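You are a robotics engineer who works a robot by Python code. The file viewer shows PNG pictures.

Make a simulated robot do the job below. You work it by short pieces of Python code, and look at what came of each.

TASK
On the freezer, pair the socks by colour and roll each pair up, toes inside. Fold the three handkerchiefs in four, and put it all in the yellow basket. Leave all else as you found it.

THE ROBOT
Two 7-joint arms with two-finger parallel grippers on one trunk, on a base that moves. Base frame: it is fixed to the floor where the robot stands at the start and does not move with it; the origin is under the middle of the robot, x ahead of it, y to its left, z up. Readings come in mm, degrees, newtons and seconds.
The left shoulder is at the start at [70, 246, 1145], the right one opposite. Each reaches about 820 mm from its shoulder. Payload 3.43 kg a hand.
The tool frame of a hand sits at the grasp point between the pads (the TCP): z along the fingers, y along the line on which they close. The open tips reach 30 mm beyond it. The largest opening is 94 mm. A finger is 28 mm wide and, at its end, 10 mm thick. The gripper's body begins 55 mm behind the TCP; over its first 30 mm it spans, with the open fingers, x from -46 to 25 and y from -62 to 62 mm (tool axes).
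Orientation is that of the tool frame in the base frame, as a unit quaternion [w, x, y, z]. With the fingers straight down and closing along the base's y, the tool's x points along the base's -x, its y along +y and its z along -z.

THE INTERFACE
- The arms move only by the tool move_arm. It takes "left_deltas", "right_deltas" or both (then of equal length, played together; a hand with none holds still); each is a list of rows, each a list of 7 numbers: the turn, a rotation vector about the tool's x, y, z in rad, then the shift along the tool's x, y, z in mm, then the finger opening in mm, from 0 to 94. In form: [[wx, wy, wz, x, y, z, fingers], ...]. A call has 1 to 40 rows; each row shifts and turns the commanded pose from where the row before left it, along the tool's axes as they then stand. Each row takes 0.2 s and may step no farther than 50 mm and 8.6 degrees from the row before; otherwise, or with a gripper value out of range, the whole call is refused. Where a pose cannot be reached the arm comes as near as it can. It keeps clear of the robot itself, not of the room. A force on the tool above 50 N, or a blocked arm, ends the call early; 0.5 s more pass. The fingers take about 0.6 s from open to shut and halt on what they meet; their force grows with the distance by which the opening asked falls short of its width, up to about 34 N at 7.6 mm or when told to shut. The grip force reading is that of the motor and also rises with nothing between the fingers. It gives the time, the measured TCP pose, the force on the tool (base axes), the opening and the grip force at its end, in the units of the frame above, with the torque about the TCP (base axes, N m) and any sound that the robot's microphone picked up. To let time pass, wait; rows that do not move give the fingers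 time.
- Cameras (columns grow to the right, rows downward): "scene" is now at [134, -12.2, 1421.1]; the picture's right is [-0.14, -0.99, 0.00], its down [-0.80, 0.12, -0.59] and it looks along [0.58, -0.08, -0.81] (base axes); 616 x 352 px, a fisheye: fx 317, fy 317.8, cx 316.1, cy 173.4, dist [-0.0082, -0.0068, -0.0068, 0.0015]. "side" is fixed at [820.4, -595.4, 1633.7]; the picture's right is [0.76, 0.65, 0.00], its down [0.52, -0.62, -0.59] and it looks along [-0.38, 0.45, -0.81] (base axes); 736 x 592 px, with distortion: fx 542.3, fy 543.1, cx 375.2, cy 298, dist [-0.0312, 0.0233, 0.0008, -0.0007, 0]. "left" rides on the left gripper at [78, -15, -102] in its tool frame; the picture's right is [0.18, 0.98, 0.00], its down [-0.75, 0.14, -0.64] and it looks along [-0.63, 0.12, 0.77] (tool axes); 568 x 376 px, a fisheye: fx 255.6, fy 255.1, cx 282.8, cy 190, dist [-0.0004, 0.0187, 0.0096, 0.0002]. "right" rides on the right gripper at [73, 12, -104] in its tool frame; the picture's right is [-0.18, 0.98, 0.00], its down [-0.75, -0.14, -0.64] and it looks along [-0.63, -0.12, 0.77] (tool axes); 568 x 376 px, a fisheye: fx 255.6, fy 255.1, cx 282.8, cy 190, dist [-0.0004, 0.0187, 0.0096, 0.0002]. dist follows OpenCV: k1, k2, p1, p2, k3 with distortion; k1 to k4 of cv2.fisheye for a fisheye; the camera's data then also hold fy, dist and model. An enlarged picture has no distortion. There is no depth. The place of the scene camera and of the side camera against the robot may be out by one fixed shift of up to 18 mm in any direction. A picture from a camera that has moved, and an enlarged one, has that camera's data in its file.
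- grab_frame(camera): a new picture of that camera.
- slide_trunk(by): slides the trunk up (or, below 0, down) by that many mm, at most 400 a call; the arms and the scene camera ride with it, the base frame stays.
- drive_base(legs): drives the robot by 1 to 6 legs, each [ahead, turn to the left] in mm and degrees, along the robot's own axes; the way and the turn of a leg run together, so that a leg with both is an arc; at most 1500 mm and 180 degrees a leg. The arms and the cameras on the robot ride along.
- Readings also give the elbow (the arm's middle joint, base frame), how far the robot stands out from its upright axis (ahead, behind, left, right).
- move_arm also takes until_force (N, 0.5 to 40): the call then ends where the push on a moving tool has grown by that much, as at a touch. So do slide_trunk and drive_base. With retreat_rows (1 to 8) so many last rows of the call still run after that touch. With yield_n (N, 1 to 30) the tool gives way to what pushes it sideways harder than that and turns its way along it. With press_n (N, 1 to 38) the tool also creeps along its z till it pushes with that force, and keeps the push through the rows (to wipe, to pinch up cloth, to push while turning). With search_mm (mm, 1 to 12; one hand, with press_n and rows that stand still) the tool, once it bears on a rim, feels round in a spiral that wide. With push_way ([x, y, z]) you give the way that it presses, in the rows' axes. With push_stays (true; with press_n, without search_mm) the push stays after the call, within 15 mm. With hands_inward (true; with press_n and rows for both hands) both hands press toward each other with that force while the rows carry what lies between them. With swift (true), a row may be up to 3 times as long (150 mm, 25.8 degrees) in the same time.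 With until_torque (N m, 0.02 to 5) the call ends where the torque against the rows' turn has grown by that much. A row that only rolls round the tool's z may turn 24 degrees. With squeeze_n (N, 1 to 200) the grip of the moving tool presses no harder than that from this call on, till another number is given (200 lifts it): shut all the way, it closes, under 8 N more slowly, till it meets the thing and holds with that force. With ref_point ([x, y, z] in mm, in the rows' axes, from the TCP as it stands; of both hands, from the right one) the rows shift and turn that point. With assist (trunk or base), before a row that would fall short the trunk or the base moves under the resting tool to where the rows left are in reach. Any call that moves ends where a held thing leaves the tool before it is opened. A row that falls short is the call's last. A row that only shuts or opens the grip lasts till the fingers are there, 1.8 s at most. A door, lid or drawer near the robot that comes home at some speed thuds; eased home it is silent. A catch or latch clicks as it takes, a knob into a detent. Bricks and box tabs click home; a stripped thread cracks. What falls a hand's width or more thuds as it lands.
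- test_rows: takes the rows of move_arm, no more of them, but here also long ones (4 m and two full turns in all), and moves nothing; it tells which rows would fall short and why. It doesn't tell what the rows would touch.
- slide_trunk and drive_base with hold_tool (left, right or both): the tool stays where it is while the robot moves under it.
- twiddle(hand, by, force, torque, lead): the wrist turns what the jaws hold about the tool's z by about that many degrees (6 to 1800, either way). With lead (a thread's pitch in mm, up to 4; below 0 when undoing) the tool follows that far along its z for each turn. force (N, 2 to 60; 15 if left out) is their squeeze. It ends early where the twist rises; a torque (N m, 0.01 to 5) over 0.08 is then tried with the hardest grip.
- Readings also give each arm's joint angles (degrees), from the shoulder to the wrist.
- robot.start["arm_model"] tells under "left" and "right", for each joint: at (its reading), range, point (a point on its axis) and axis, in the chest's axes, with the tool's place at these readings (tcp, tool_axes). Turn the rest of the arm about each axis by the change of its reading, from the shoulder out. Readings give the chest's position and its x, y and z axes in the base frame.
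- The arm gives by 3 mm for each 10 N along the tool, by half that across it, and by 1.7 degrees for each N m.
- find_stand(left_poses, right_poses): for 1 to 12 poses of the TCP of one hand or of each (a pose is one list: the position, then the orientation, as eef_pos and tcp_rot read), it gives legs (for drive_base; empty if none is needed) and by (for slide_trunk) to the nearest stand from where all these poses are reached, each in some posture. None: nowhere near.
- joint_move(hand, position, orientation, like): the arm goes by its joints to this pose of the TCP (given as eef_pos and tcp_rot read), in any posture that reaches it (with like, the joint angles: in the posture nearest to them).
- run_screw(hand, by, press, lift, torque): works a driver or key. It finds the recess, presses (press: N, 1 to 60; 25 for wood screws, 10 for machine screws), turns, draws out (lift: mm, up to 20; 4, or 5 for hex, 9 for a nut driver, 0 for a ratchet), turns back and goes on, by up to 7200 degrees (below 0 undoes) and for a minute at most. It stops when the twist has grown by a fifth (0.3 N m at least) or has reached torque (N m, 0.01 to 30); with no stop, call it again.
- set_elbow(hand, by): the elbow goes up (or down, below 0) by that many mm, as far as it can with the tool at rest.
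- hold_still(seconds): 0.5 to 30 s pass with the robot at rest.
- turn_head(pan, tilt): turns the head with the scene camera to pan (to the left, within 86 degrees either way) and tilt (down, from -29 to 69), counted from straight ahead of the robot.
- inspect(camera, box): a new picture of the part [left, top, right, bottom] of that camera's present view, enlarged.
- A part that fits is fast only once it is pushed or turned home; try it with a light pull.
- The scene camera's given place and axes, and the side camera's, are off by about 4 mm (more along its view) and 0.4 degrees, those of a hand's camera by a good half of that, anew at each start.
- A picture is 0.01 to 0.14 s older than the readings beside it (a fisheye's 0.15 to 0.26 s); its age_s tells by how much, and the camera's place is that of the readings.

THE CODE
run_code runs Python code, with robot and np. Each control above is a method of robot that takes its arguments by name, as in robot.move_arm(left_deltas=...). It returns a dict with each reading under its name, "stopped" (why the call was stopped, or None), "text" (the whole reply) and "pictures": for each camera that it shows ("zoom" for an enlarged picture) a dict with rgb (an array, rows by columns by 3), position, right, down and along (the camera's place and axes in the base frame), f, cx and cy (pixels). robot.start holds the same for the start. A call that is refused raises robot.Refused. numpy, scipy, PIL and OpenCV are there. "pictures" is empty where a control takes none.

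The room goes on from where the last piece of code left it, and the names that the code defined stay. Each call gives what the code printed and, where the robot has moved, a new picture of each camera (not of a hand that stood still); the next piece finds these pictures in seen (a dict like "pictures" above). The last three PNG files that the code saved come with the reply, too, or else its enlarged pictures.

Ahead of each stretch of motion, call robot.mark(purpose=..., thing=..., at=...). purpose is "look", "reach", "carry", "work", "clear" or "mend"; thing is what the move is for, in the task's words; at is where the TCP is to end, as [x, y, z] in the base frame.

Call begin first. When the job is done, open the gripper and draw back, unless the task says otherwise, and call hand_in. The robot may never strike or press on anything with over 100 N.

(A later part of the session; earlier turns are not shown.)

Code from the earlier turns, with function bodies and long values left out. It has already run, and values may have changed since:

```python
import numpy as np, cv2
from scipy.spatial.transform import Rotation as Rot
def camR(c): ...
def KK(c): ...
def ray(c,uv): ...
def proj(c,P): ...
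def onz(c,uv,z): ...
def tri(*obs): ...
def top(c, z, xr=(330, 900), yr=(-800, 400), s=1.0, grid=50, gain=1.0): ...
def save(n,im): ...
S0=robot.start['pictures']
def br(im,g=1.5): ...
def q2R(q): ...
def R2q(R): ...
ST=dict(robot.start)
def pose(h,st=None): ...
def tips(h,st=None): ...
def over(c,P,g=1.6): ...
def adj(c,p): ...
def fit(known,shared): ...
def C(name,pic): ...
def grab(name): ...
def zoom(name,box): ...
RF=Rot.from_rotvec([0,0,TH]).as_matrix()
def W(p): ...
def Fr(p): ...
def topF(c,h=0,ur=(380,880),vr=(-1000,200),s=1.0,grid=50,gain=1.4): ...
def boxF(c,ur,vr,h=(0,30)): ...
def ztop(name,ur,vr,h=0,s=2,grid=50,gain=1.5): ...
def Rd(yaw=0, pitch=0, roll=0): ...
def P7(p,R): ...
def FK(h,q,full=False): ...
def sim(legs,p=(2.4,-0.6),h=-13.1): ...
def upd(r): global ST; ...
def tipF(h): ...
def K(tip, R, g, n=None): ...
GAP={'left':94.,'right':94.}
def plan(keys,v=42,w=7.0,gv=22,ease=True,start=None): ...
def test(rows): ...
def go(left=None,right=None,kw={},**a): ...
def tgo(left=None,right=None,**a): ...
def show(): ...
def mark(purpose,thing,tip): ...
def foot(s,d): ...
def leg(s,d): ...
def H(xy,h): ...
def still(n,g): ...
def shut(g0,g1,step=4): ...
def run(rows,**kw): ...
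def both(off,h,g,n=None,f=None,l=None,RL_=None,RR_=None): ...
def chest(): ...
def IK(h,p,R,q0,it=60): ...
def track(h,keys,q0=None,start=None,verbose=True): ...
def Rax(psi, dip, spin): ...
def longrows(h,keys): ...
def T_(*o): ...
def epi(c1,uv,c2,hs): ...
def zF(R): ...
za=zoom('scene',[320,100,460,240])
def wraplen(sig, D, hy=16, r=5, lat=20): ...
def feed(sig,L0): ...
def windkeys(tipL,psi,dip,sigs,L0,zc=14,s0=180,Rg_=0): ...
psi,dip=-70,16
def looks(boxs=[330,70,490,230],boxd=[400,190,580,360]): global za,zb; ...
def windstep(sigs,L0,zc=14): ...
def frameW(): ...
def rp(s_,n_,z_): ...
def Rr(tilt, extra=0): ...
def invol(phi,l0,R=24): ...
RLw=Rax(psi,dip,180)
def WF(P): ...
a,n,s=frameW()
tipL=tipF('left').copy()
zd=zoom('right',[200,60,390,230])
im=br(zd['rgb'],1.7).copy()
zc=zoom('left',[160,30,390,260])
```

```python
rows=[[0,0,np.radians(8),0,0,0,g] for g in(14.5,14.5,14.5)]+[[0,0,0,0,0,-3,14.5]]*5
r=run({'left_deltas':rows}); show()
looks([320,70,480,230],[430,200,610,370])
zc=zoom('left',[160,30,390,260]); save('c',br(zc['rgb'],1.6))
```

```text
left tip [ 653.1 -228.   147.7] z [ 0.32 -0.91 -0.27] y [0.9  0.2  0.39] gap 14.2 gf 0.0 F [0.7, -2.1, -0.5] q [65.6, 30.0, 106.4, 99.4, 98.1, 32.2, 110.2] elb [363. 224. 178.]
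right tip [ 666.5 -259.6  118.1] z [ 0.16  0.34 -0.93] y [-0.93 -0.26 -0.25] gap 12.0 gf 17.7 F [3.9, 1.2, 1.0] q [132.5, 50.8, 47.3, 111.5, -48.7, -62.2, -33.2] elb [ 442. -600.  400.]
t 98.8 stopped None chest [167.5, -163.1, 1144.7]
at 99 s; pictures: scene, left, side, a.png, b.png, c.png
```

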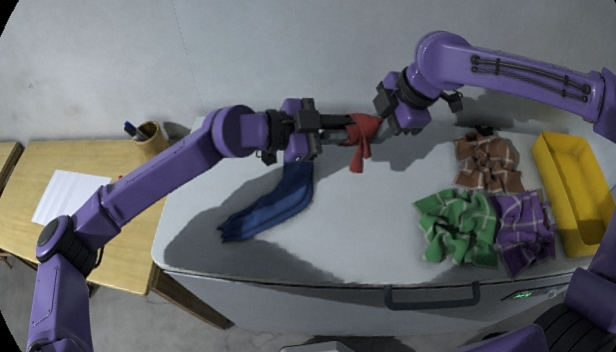

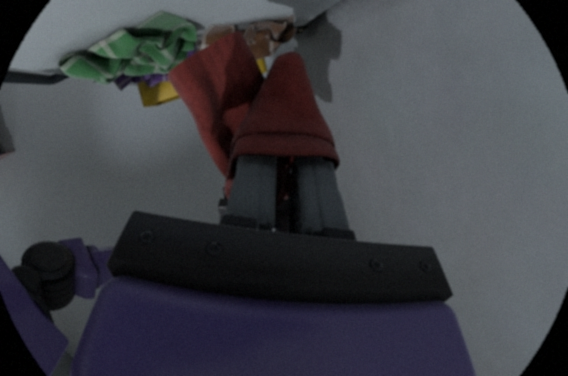

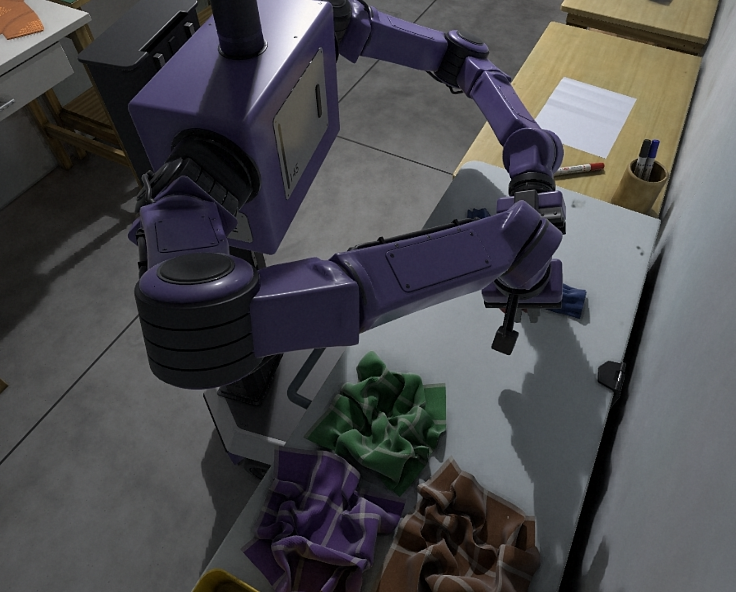

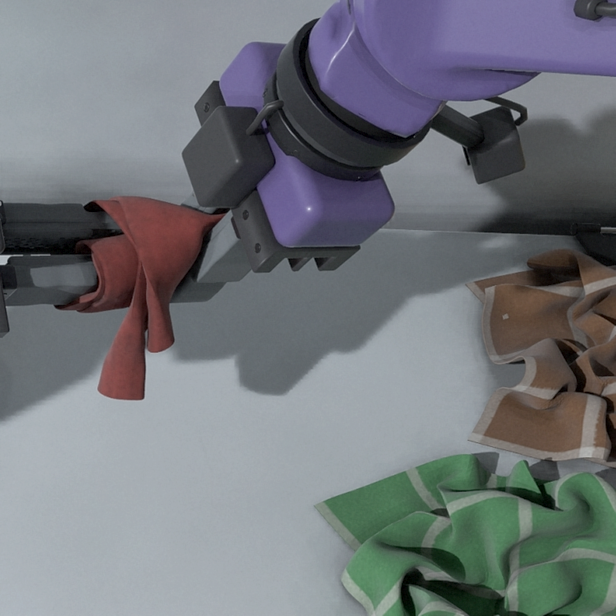

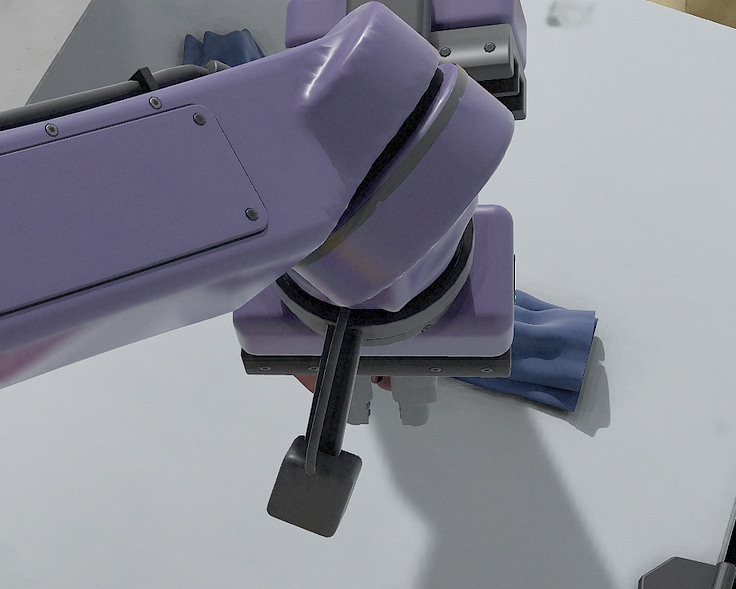

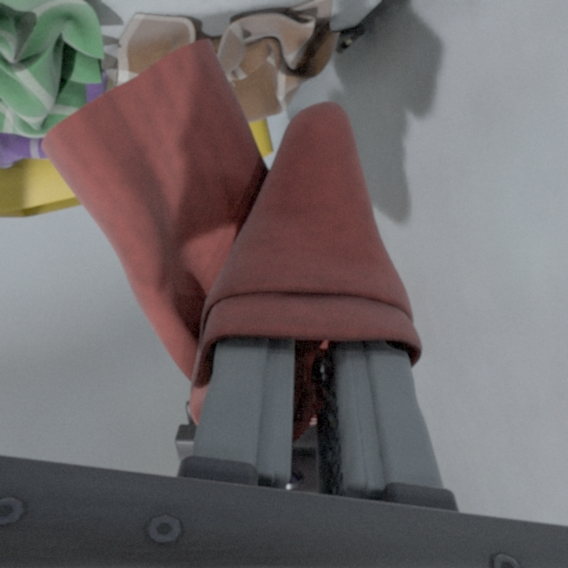

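```python
mark('mend','red sock roll',tipF('left')+20*a)
rows=[[0,0,0,0,0,5,14.5]]*4+[[0,0,np.radians(8),0,0,0,14.5]]*4+still(2,11.4)
r=run({'left_deltas':rows}); show()
looks([320,70,480,230],[430,200,610,370])
zc=zoom('left',[160,30,390,260]); save('c',br(zc['rgb'],1.6))
```

```text
left tip [ 660.  -244.1  143.8] z [ 0.33 -0.91 -0.27] y [ 0.6  -0.02  0.8 ] gap 11.4 gf 3.1 F [-1.5, 3.3, 2.0] q [65.3, 26.7, 106.4, 96.9, 95.1, 31.7, 80.2] elb [372. 210. 174.]
right tip [ 666.4 -261.   117.1] z [ 0.15  0.34 -0.93] y [-0.93 -0.27 -0.25] gap 12.2 gf 18.3 F [4.4, -3.5, 2.2] q [132.5, 51.0, 47.2, 111.6, -49.0, -62.2, -33.3] elb [ 442. -601.  399.]
t 101.7 stopped None chest [167.5, -163.2, 1144.7]
at 102 s; pictures: scene, left, side, a.png, b.png, c.png
```

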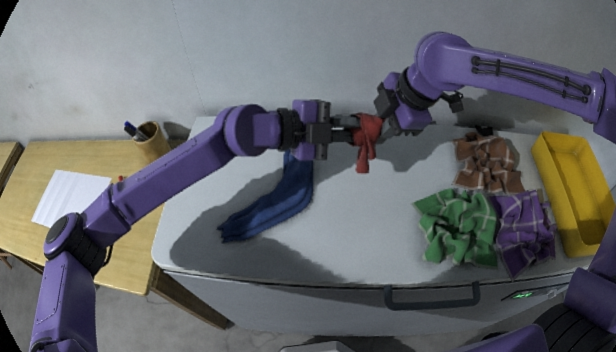

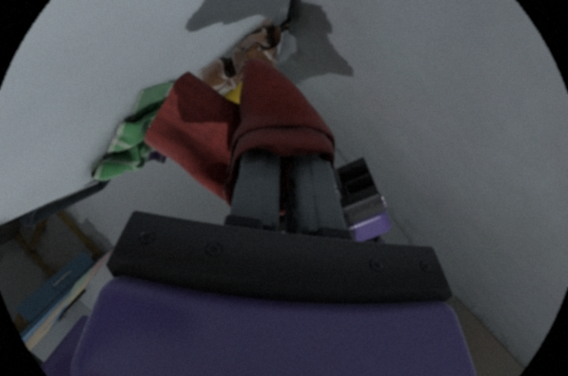

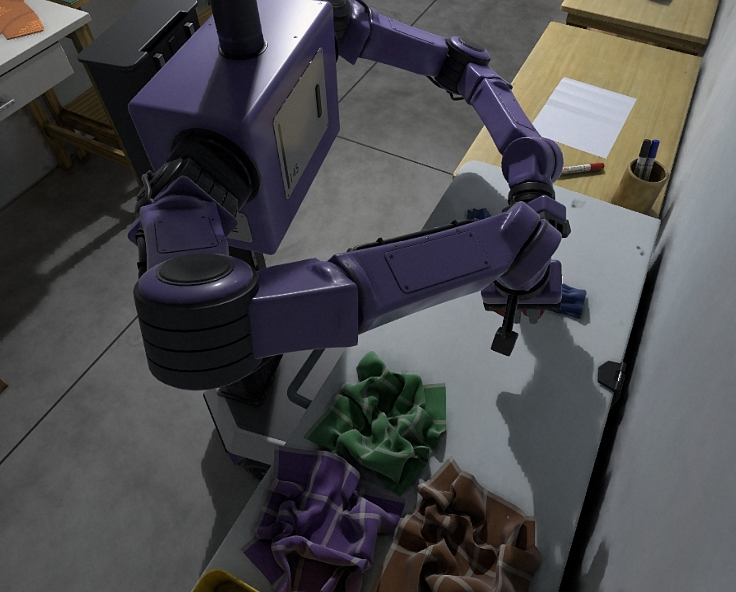

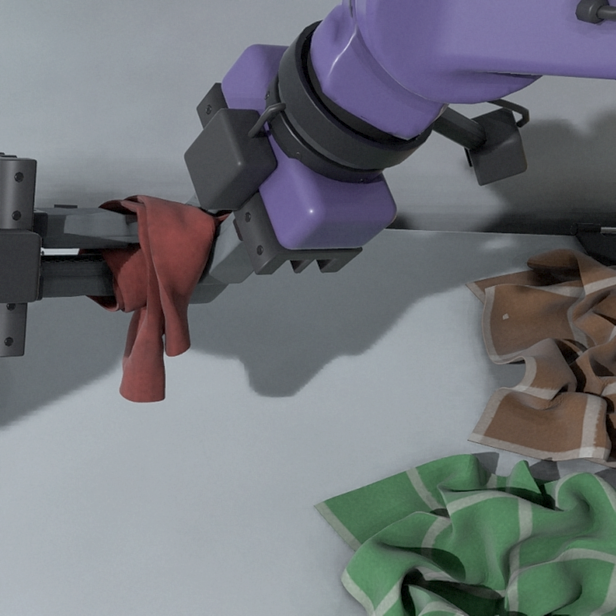

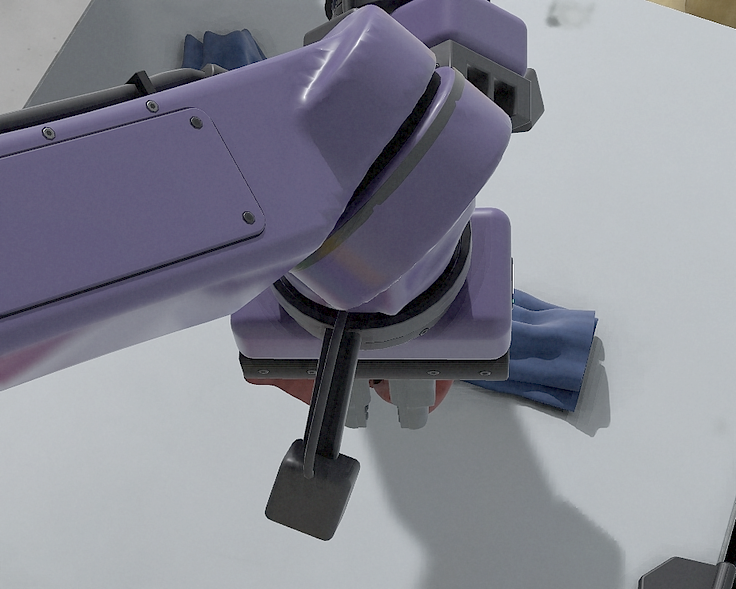

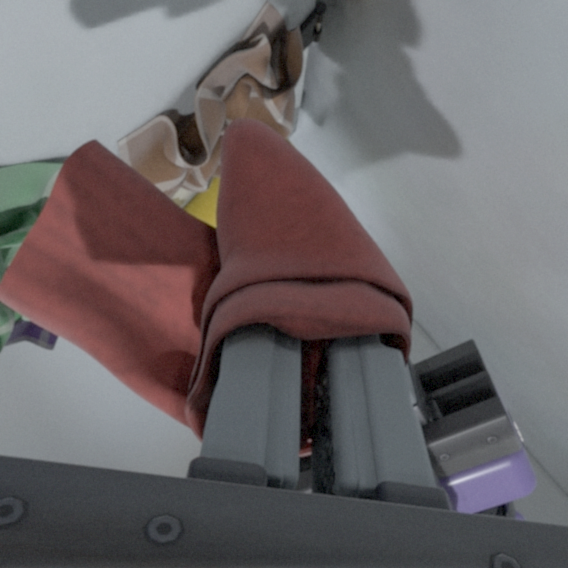

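```python
mark('clear','red sock roll',tipF('left')-70*a)
rows=still(1,15)+[[0,0,np.radians(1.5),0,0,-4,15]]*7
r=run({'left_deltas':rows}); show()
looks([320,70,480,230],[430,200,610,370])
zc=zoom('left',[160,30,390,260]); save('c',br(zc['rgb'],1.6))
```

```text
left tip [ 650.3 -220.3  149.5] z [ 0.32 -0.91 -0.27] y [ 0.46 -0.1   0.88] gap 15.1 gf 0.0 F [-1.3, -0.7, -0.2] q [64.2, 31.2, 108.2, 100.7, 96.4, 33.5, 68.0] elb [358. 229. 174.]
right tip [ 666.6 -259.9  118.1] z [ 0.16  0.34 -0.93] y [-0.93 -0.26 -0.25] gap 11.8 gf 18.1 F [4.6, 0.1, 0.9] q [132.5, 50.9, 47.3, 111.5, -48.7, -62.2, -33.3] elb [ 442. -600.  400.]
t 104.2 stopped None chest [167.4, -163.0, 1144.7]
at 106 s; pictures: scene, left, side, a.png, b.png, c.png
```

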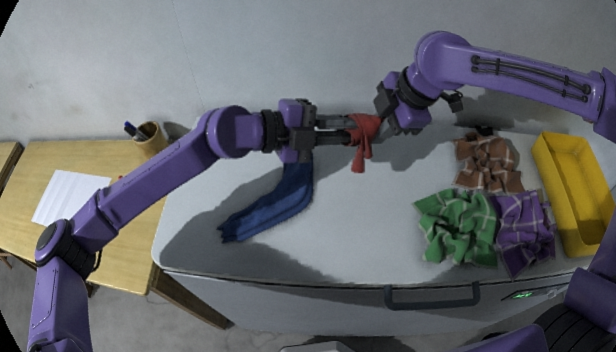

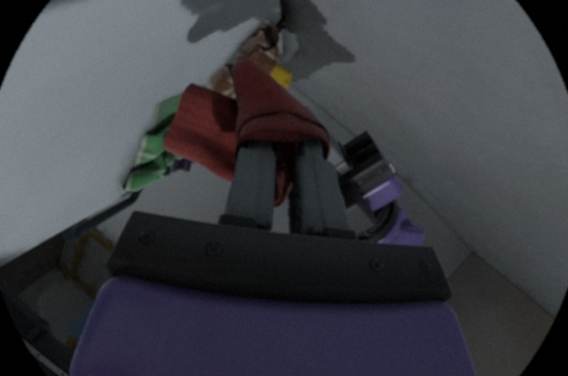

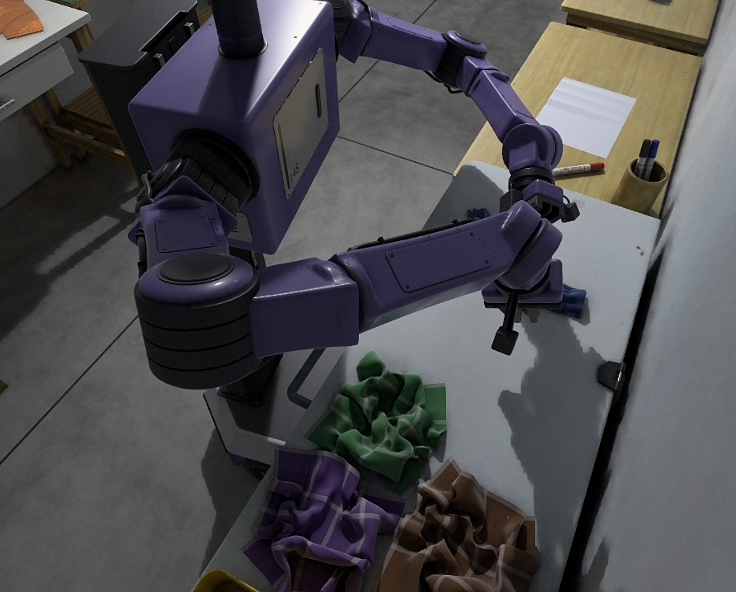

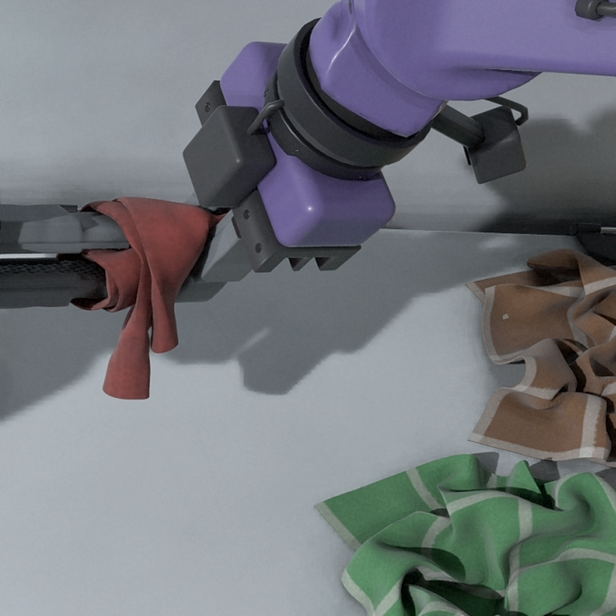

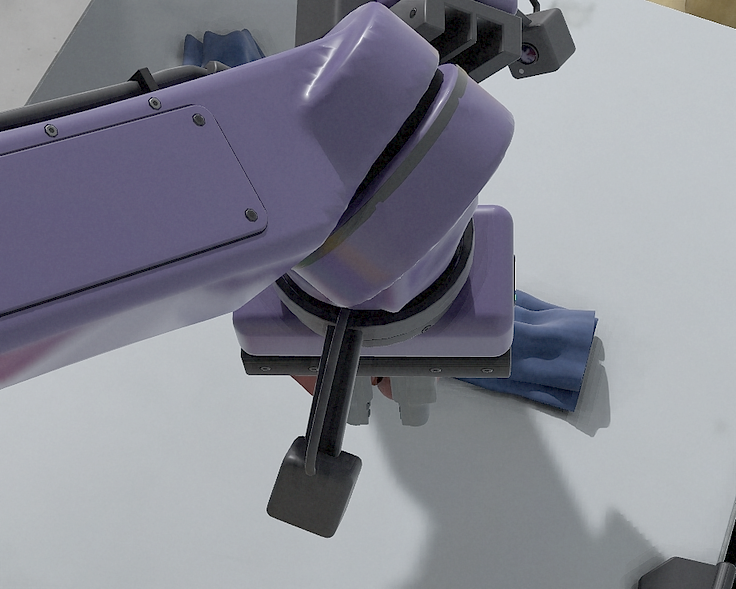

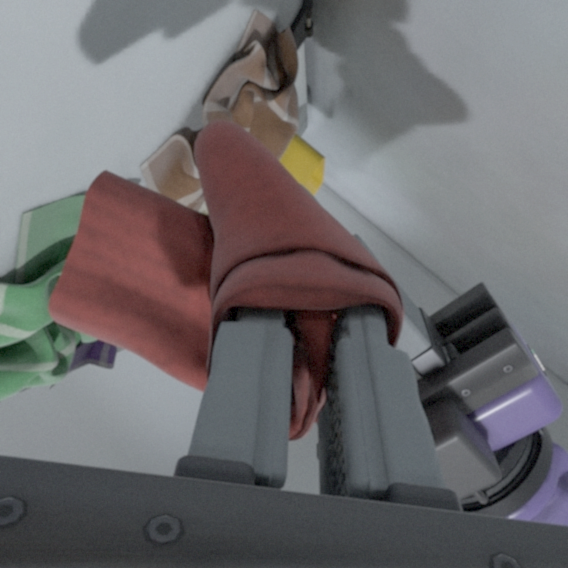

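```python
mark('work','red sock roll',tipF('left')+8*a)
rows=[[0,0,0,0,0,-2,15],[0,0,0,0,0,0,5],[0,0,0,0,0,0,0],[0,0,0,0,0,0,0]]+[[0,0,-np.radians(13),0,0,1.2,0]]*8
print(robot.test_rows(left_deltas=rows)['text'])
r=run({'left_deltas':rows}); show()
looks([320,70,480,230],[430,200,610,370])
zc=zoom('left',[160,30,390,260]); save('c',br(zc['rgb'],1.6))
```

```text
every row is in reach
left tip [ 652.8 -226.9  147.8] z [ 0.32 -0.91 -0.27] y [ 0.69  0.42 -0.59] gap 3.3 gf 33.9 F [-1.1, -0.2, -1.0] q [70.5, 31.2, 100.9, 99.5, 105.2, 28.4, 169.9] elb [367. 230. 198.]
right tip [ 666.8 -260.2  118. ] z [ 0.15  0.34 -0.93] y [-0.93 -0.26 -0.25] gap 12.0 gf 17.9 F [6.2, 0.2, 1.2] q [132.5, 50.9, 47.3, 111.4, -48.5, -62.3, -33.3] elb [ 442. -600.  400.]
t 108.9 stopped None chest [167.6, -163.2, 1144.7]
at 111 s; pictures: scene, left, side, a.png, b.png, c.png
```

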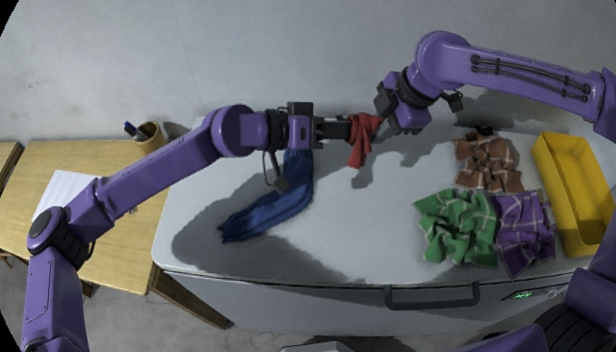

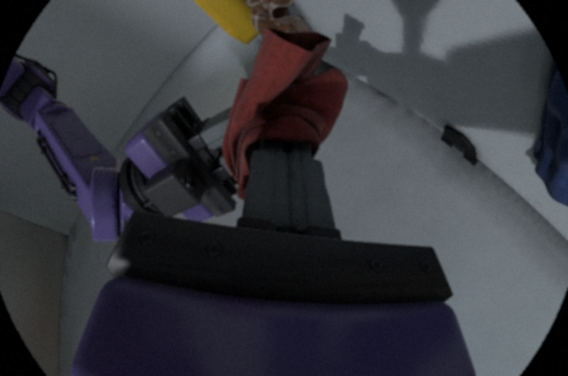

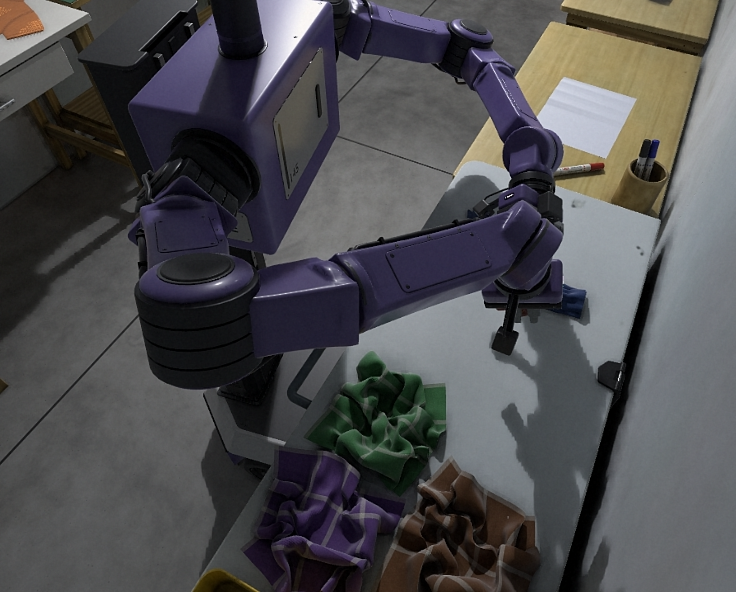

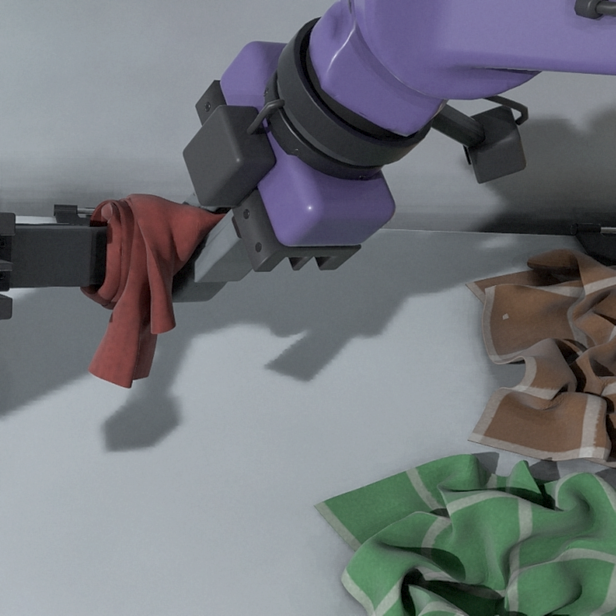

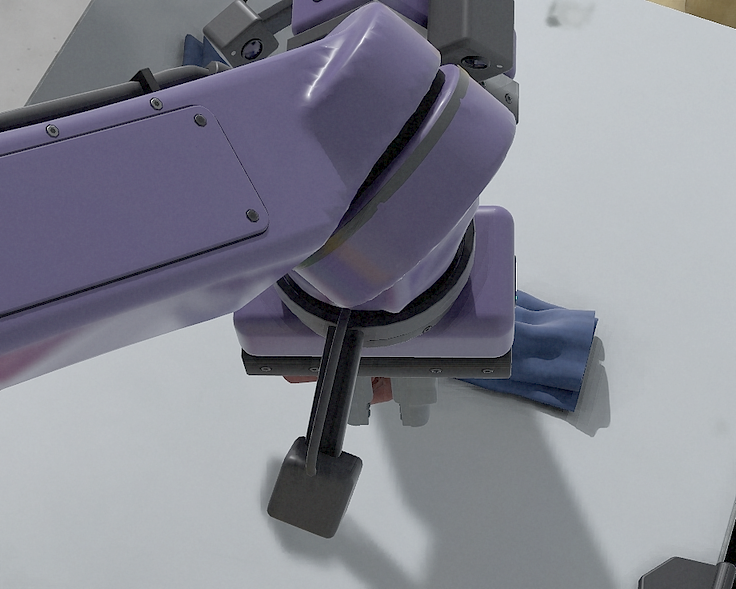

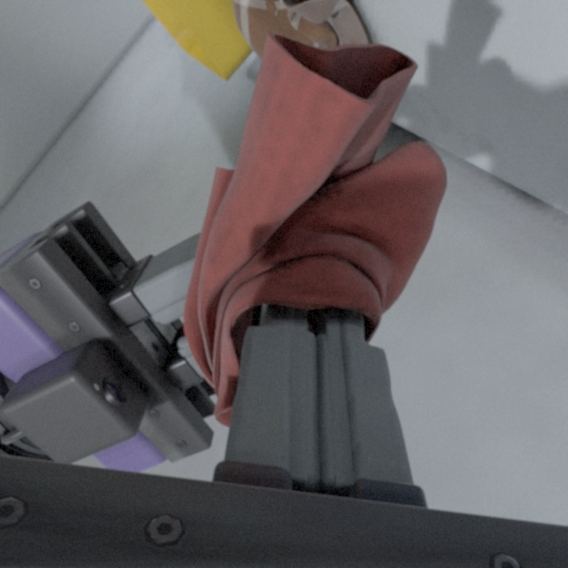

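```python
mark('clear','red sock roll',tipF('left')-60*a)
rows=[[0,0,np.radians(7),0,0,1,9]]*2+[[0,0,np.radians(2),0,0,-4,9]]*4+[[0,0,0,0,0,-6,9]]*3+[[0,0,0,0,0,-10,9]]*2
r=run({'left_deltas':rows}); show()
looks([320,70,480,230],[430,200,610,370])
zc=zoom('left',[160,30,390,260]); save('c',br(zc['rgb'],1.6))
```

```text
left tip [ 635.8 -180.1  161.7] z [ 0.32 -0.91 -0.27] y [ 0.88  0.39 -0.26] gap 8.5 gf 0.2 F [0.1, -0.5, -1.1] q [67.8, 39.9, 105.9, 106.1, 105.9, 33.0, 145.4] elb [336. 263. 197.]
right tip [ 666.6 -260.1  118.1] z [ 0.15  0.34 -0.93] y [-0.93 -0.26 -0.25] gap 11.8 gf 17.8 F [4.9, -0.5, 0.4] q [132.5, 50.9, 47.3, 111.5, -48.7, -62.3, -33.3] elb [ 442. -600.  400.]
t 113.6 stopped None chest [167.6, -163.2, 1144.7]
at 114 s; pictures: scene, left, side, a.png, b.png, c.png
```

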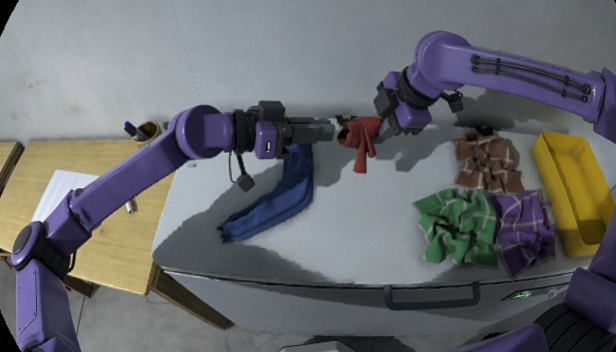

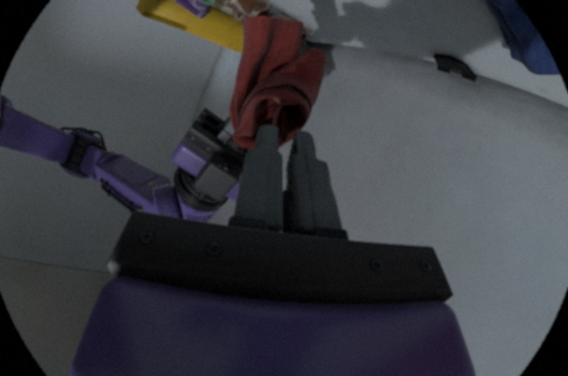

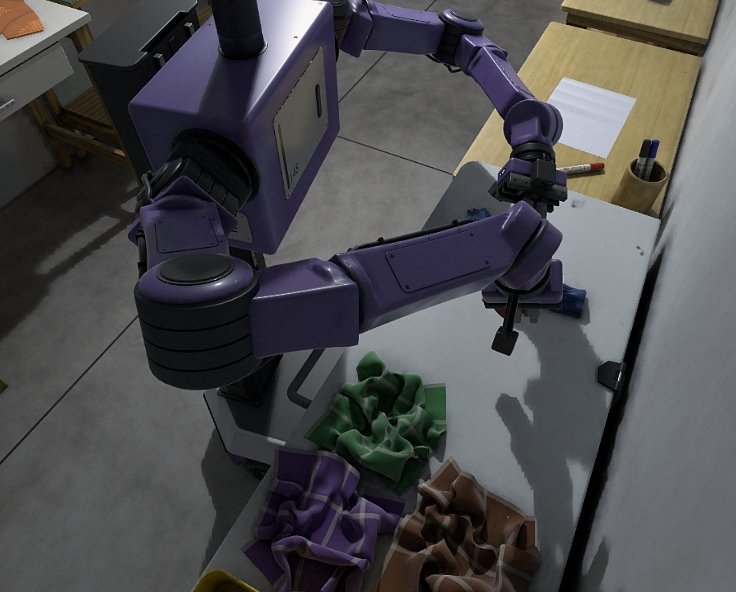

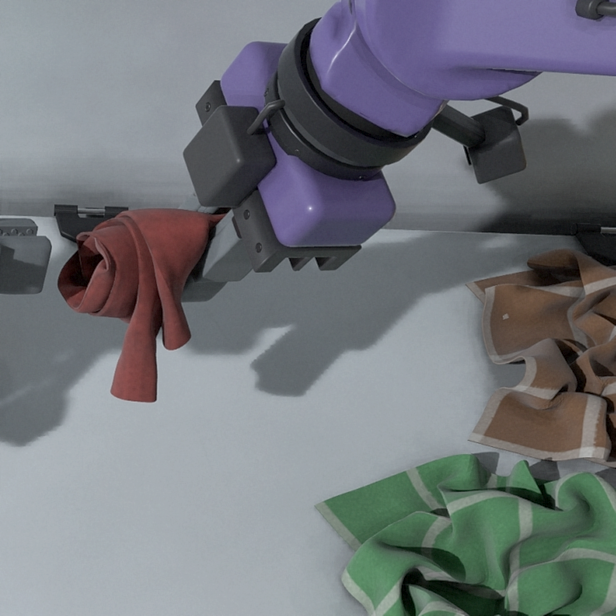

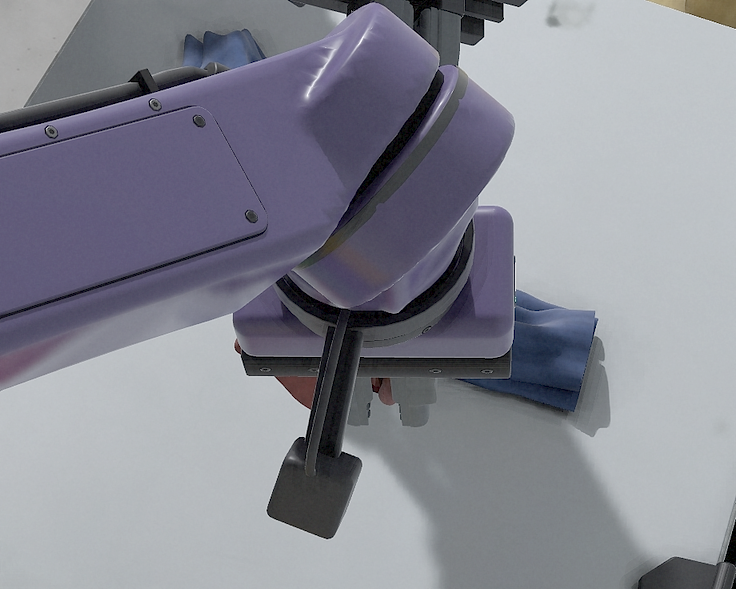

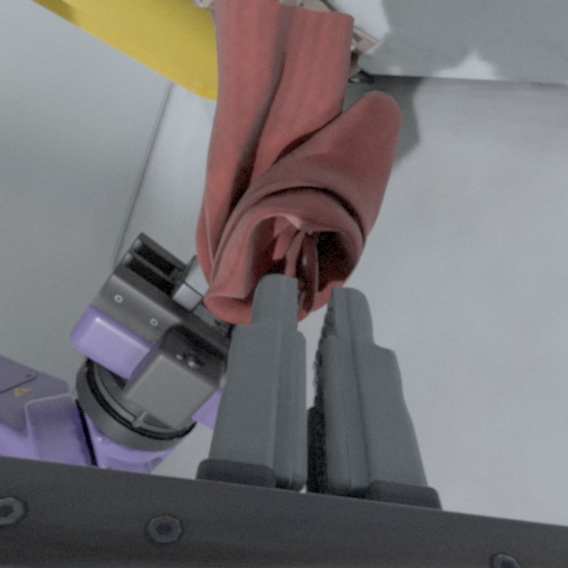

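```python
tipL=tipF('right')-(46-30)*a+19*n-1*s
for nm,pa,pc in(('free end',(78,272),(305,245)),('bottom loop',(185,300),(385,100)),):
    p,e=tri((za,pa),(zc,pc)); print(nm,Fr(p).round(),e,WF(Fr(p)))
zc2=zoom('left',[190,0,370,170]); save('a',br(zc2['rgb'],1.6))
zd=zoom('right',[210,60,400,230]); save('b',br(zd['rgb'],1.7))
ze=zoom('scene',[330,100,410,180]); save('c',br(ze['rgb'],1.4))
```

```text
free end [ 639. -201.  144.] [2.5, 2.5] [ -4. -12. -23.]
bottom loop [ 681. -268.   81.] [0.6, 0.6] [ 12. -51.  68.]
at 114 s; pictures: a.png, b.png, c.png
```

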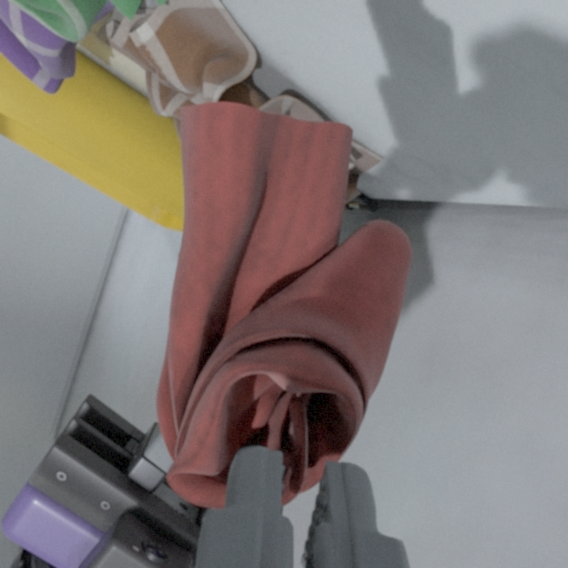

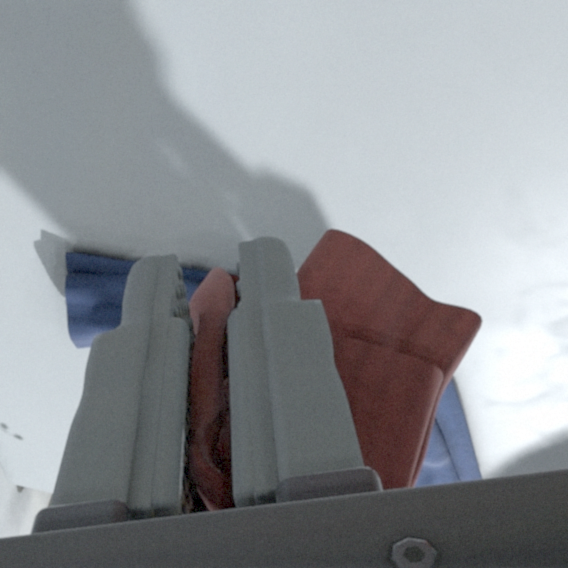

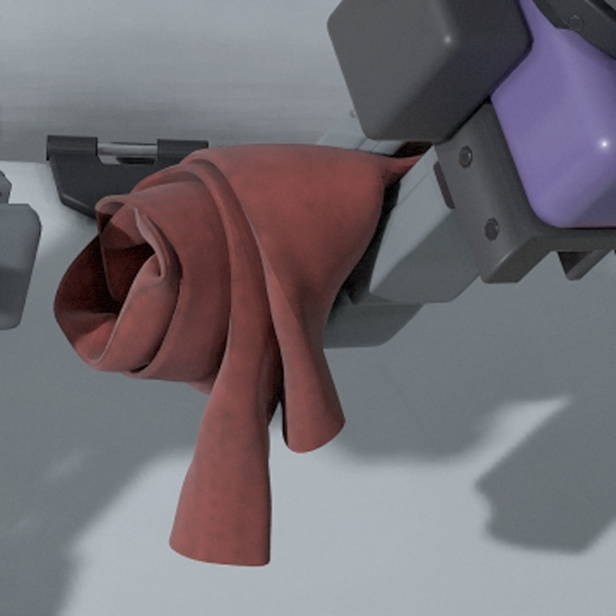

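```python
zk=zoom('scene',[500,115,616,275]); save('a',br(zk['rgb'],1.2))
save('b',topF(zk,71,(400,850),(-1000,-650),2,50,1.2))
save('c',topF(zk,3,(400,850),(-1000,-650),2,50,1.2))
```

```text
at 114 s; pictures: a.png, b.png, c.png
```

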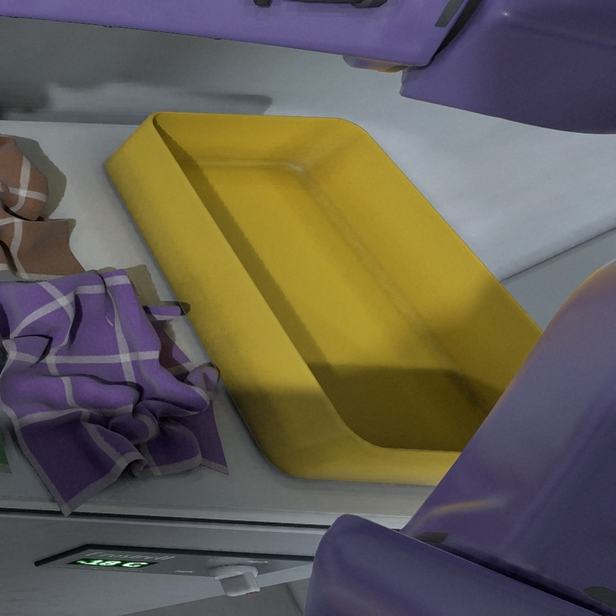

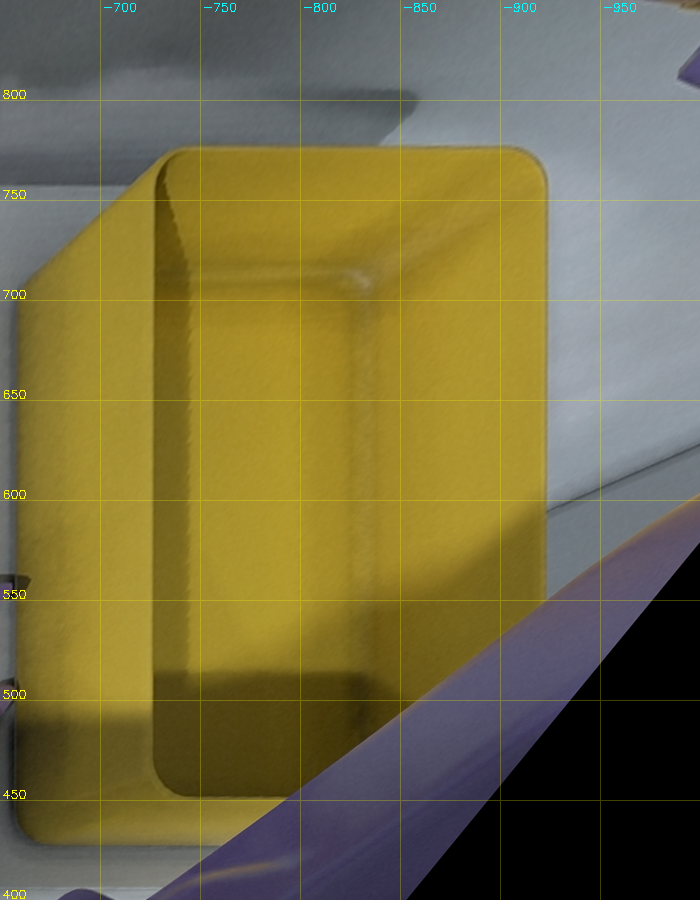

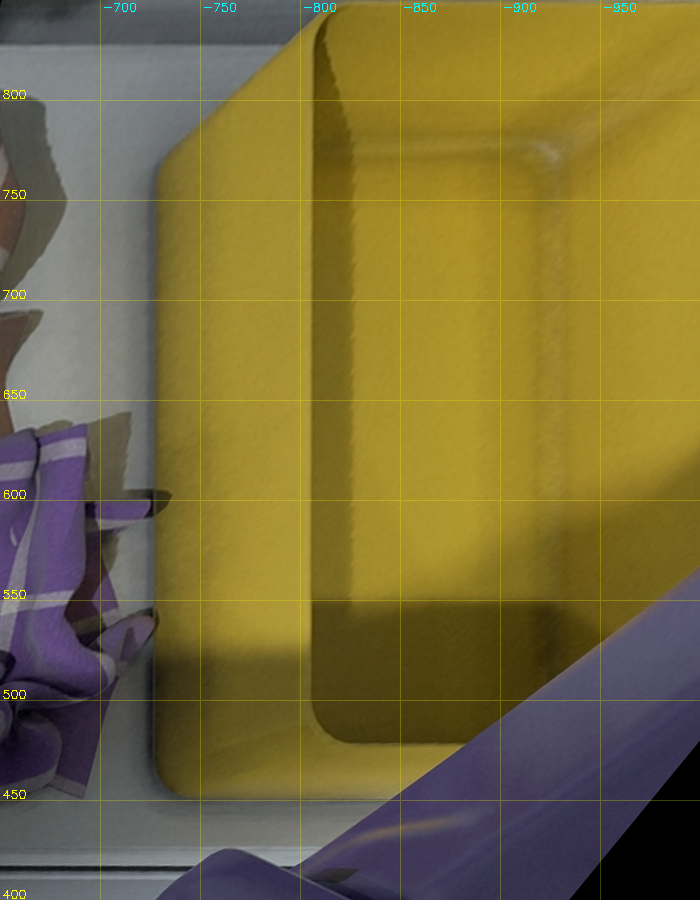

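```python
def spinrows(h,total,tip,g,n):
    p,R=pose(h);t0=tipF(h);rows=[];vel=np.ones(n);vel[0]=vel[-1]=0.5;fs=np.cumsum(vel)/vel.sum();f0=0;g0=GAP[h]
    for f in fs:
        d=R.T@(RF@((np.array(tip)-t0)*(f-f0)));w=np.radians(total*(f-f0))
        rows.append([0,0,float(w)]+[float(x) for x in d]+[float(g0+(g-g0)*f)]);R=R@Rot.from_rotvec([0,0,w]).as_matrix();f0=f
    return rows
def pad(rows):
    n=max(len(r) for r in rows.values())
    return {h:r+still(n-len(r),r[-1][6]) for h,r in rows.items()}
U,Vv=688,-885
R_=[K((690,-330,150),Rd(105,12,-16),0),K((735,-700,165),Rd(92,0,-22),0),K((748,-870,130),Rd(90,-7,-25),0),K((748,Vv,72),Rd(90,-7,-25),0,3),K((722,Vv,42),Rd(90,-5,-22),0,3),K((U,Vv,21),Rd(90,-4,-18),0,3)]
rr=plan({'right':R_},v=38)['right_deltas']
pL,RLn=pose('left'); cur=np.degrees(Rot.from_matrix(Rax(psi,dip,180).T@RLn).as_rotvec()[2]); print(cur)
rl=spinrows('left',360-cur,(570,-130,165),70,22)
rows=pad({'left_deltas':rl,'right_deltas':rr}); print(len(rr)); print(robot.test_rows(**rows)['text']); track('right',R_)
```

```text
-15.708324612199215
27
left hand would fall short: row 19, 20, 21, 22, 23, 24, 25, 26, 27 (row 19: joint 7 at its end (1 is at the shoulder); short by 2.0 mm and 11.0 degrees; another posture of the arm reaches the last pose; with assist the robot looks for a place from which the rows are in reach)
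right [ 690. -330.  150.] [140.  58.  44. 110. -48. -72. -32.] err 0.0 elb [ 413. -630.  397.]
right [ 735. -700.  165.] [157.  90.  38.  84. -63. -99. -56.] err 0.0 elb [ 327. -703.  285.]
right [ 748. -870.  130.] [143.  80.  31.  50. -54. -77. -93.] err 0.002 elb [ 358. -689.  318.]
right [ 748. -885.   72.] [ 130.   78.   31.   45.  -45.  -66. -103.] err 0.0 elb [ 372. -684.  309.]
right [ 722. -885.   42.] [ 131.   81.   30.   48.  -47.  -68. -102.] err 0.002 elb [ 358. -691.  298.]
right [ 688. -885.   21.] [138.  88.  29.  53. -56. -74. -97.] err 0.0 elb [ 335. -701.  280.]
at 114 s; pictures: scene, side
```

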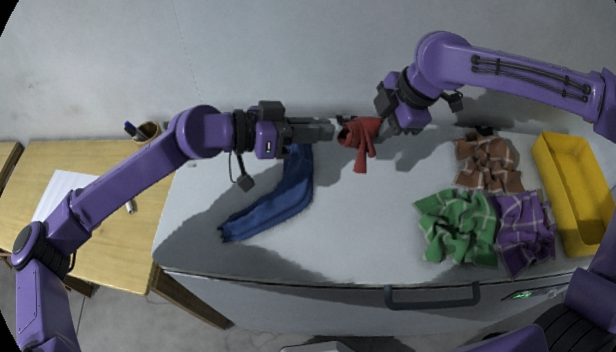

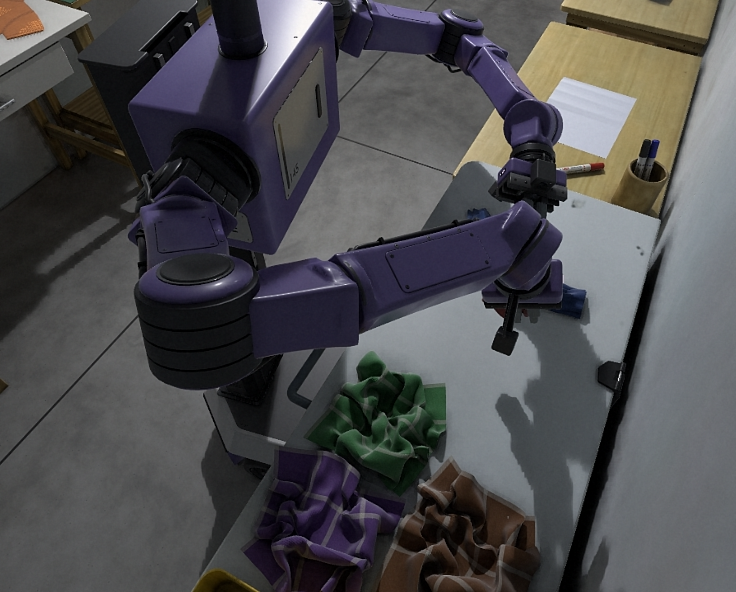

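```python
print(Fr(onz(zk,[(500,282),(612,230)],0)).round())
print(Fr(onz(C('right',S0['right']),[(35,30),(80,95),(128,160)],0)).round())
print(Fr(onz(C('scene',S0['scene']),[(512,183),(540,235),(572,285)],0)).round())
```

```text
[[ 1240. -2401.  -865.]
 [ 1413. -2796.  -865.]]
[[ -399. -1516.  -865.]
 [   66. -1511.  -865.]
 [  556. -1521.  -865.]]
[[  576. -1519.  -865.]
 [  201. -1463.  -865.]
 [ -177. -1485.  -865.]]
at 114 s; pictures: none, as the robot has not moved
```

```python
mark('carry','red sock roll',(U,Vv,21))
run({'right_deltas':rr}); show()
zk=zoom('scene',[510,110,616,230]); save('a',br(zk['rgb'],1.3))
zd=zoom('right',[170,40,430,240]); save('b',br(zd['rgb'],1.5))
```

```text
left tip [ 635.7 -180.   161.5] z [ 0.32 -0.91 -0.28] y [ 0.88  0.39 -0.26] gap 8.5 gf 0.0 F [-0.4, 0.1, -0.7] q [67.9, 40.0, 105.9, 106.2, 106.0, 33.1, 145.4] elb [336. 264. 196.]
right tip [ 688.6 -885.2   19.4] z [ 0.31 -0.07 -0.95] y [-0.95 -0.02 -0.31] gap 11.5 gf 19.5 F [2.3, -0.2, 1.1] q [134.2, 88.1, 32.7, 52.5, -55.4, -73.6, -97.5] elb [ 335. -700.  279.]
t 119.6 stopped None chest [167.6, -163.3, 1143.9]
at 120 s; pictures: scene, right, side, a.png, b.png
```

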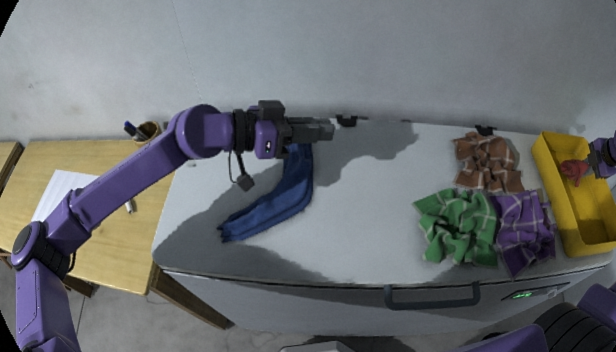

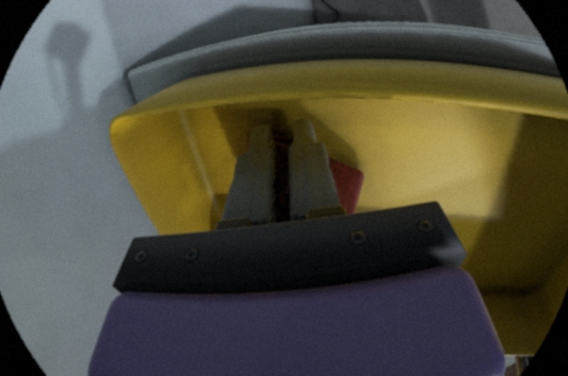

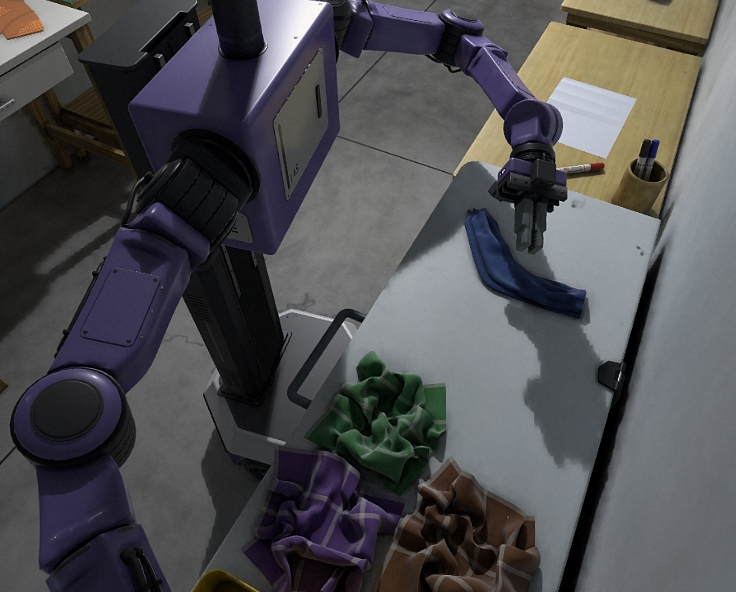

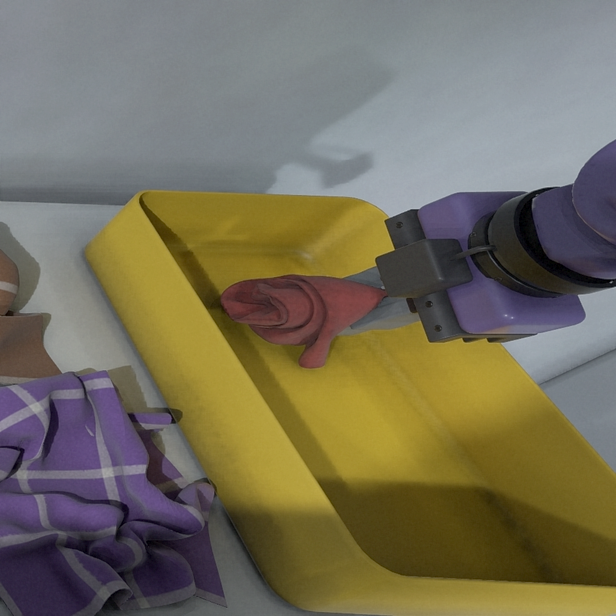

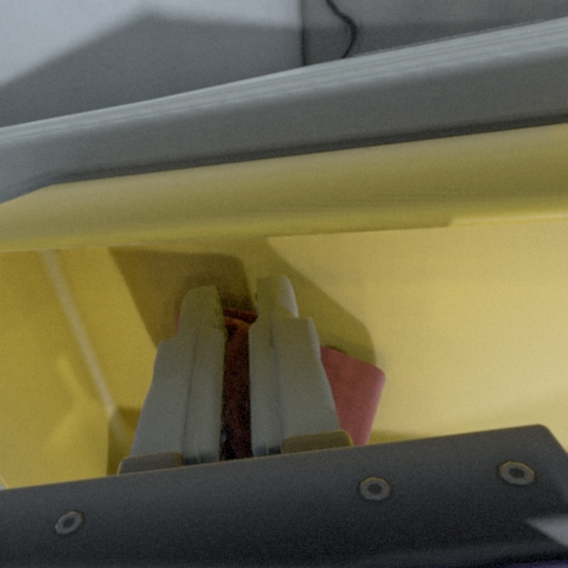

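```python
zk=zoom('scene',[552,145,602,195]); save('a',br(zk['rgb'],1.4))
zd=zoom('right',[260,110,390,230]); save('b',br(zd['rgb'],1.5))
```

```text
at 120 s; pictures: a.png, b.png
```

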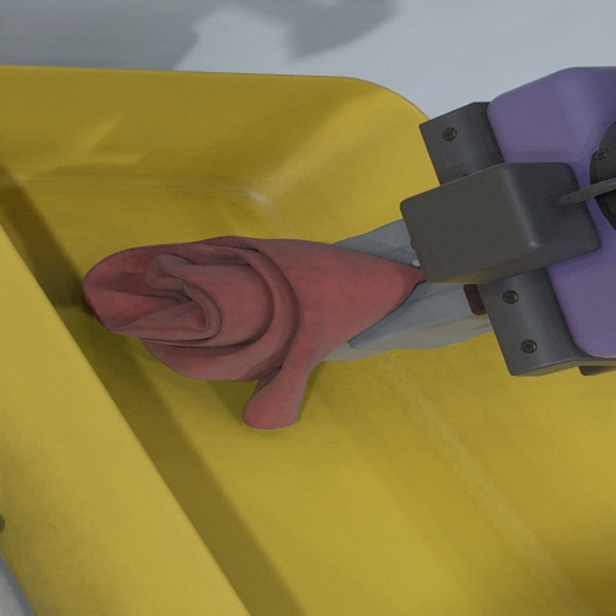

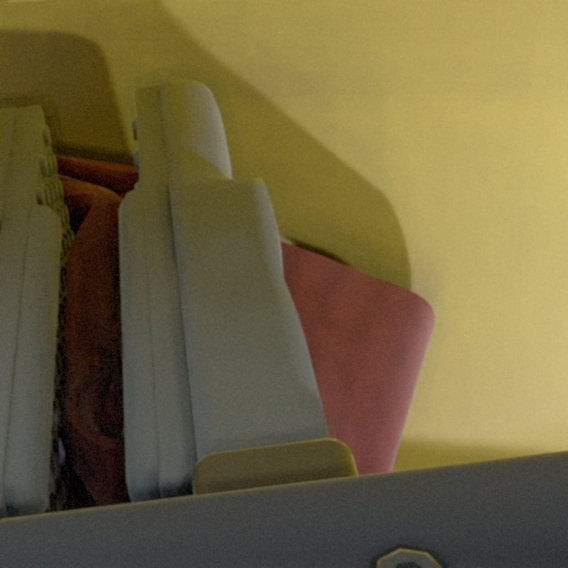

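```python
mark('work','red sock roll',(664,Vv,14))
R_=[K((680,Vv,16),Rd(90,-6,-27),0,2),K((662,Vv,14),Rd(90,-7,-32),0,3)]
go(right=R_); show()
zk=zoom('scene',[552,152,602,202]); save('a',br(zk['rgb'],1.4))
zd=zoom('right',[240,100,390,230]); save('b',br(zd['rgb'],1.5))
```

```text
left tip [ 635.5 -179.6  161.6] z [ 0.32 -0.91 -0.27] y [ 0.88  0.39 -0.26] gap 8.5 gf 0.0 F [-0.4, -0.3, -1.1] q [67.9, 40.0, 105.9, 106.2, 106.0, 33.1, 145.4] elb [336. 264. 196.]
right tip [ 661.5 -884.6   15.1] z [ 0.53 -0.1  -0.84] y [-0.85 -0.07 -0.53] gap 11.4 gf 19.3 F [3.5, 1.8, 3.7] q [138.0, 113.4, 52.2, 72.9, -81.1, -70.9, -98.1] elb [ 249. -704.  197.]
t 121.3 stopped None chest [167.3, -162.8, 1144.0]
at 121 s; pictures: scene, right, side, a.png, b.png
```

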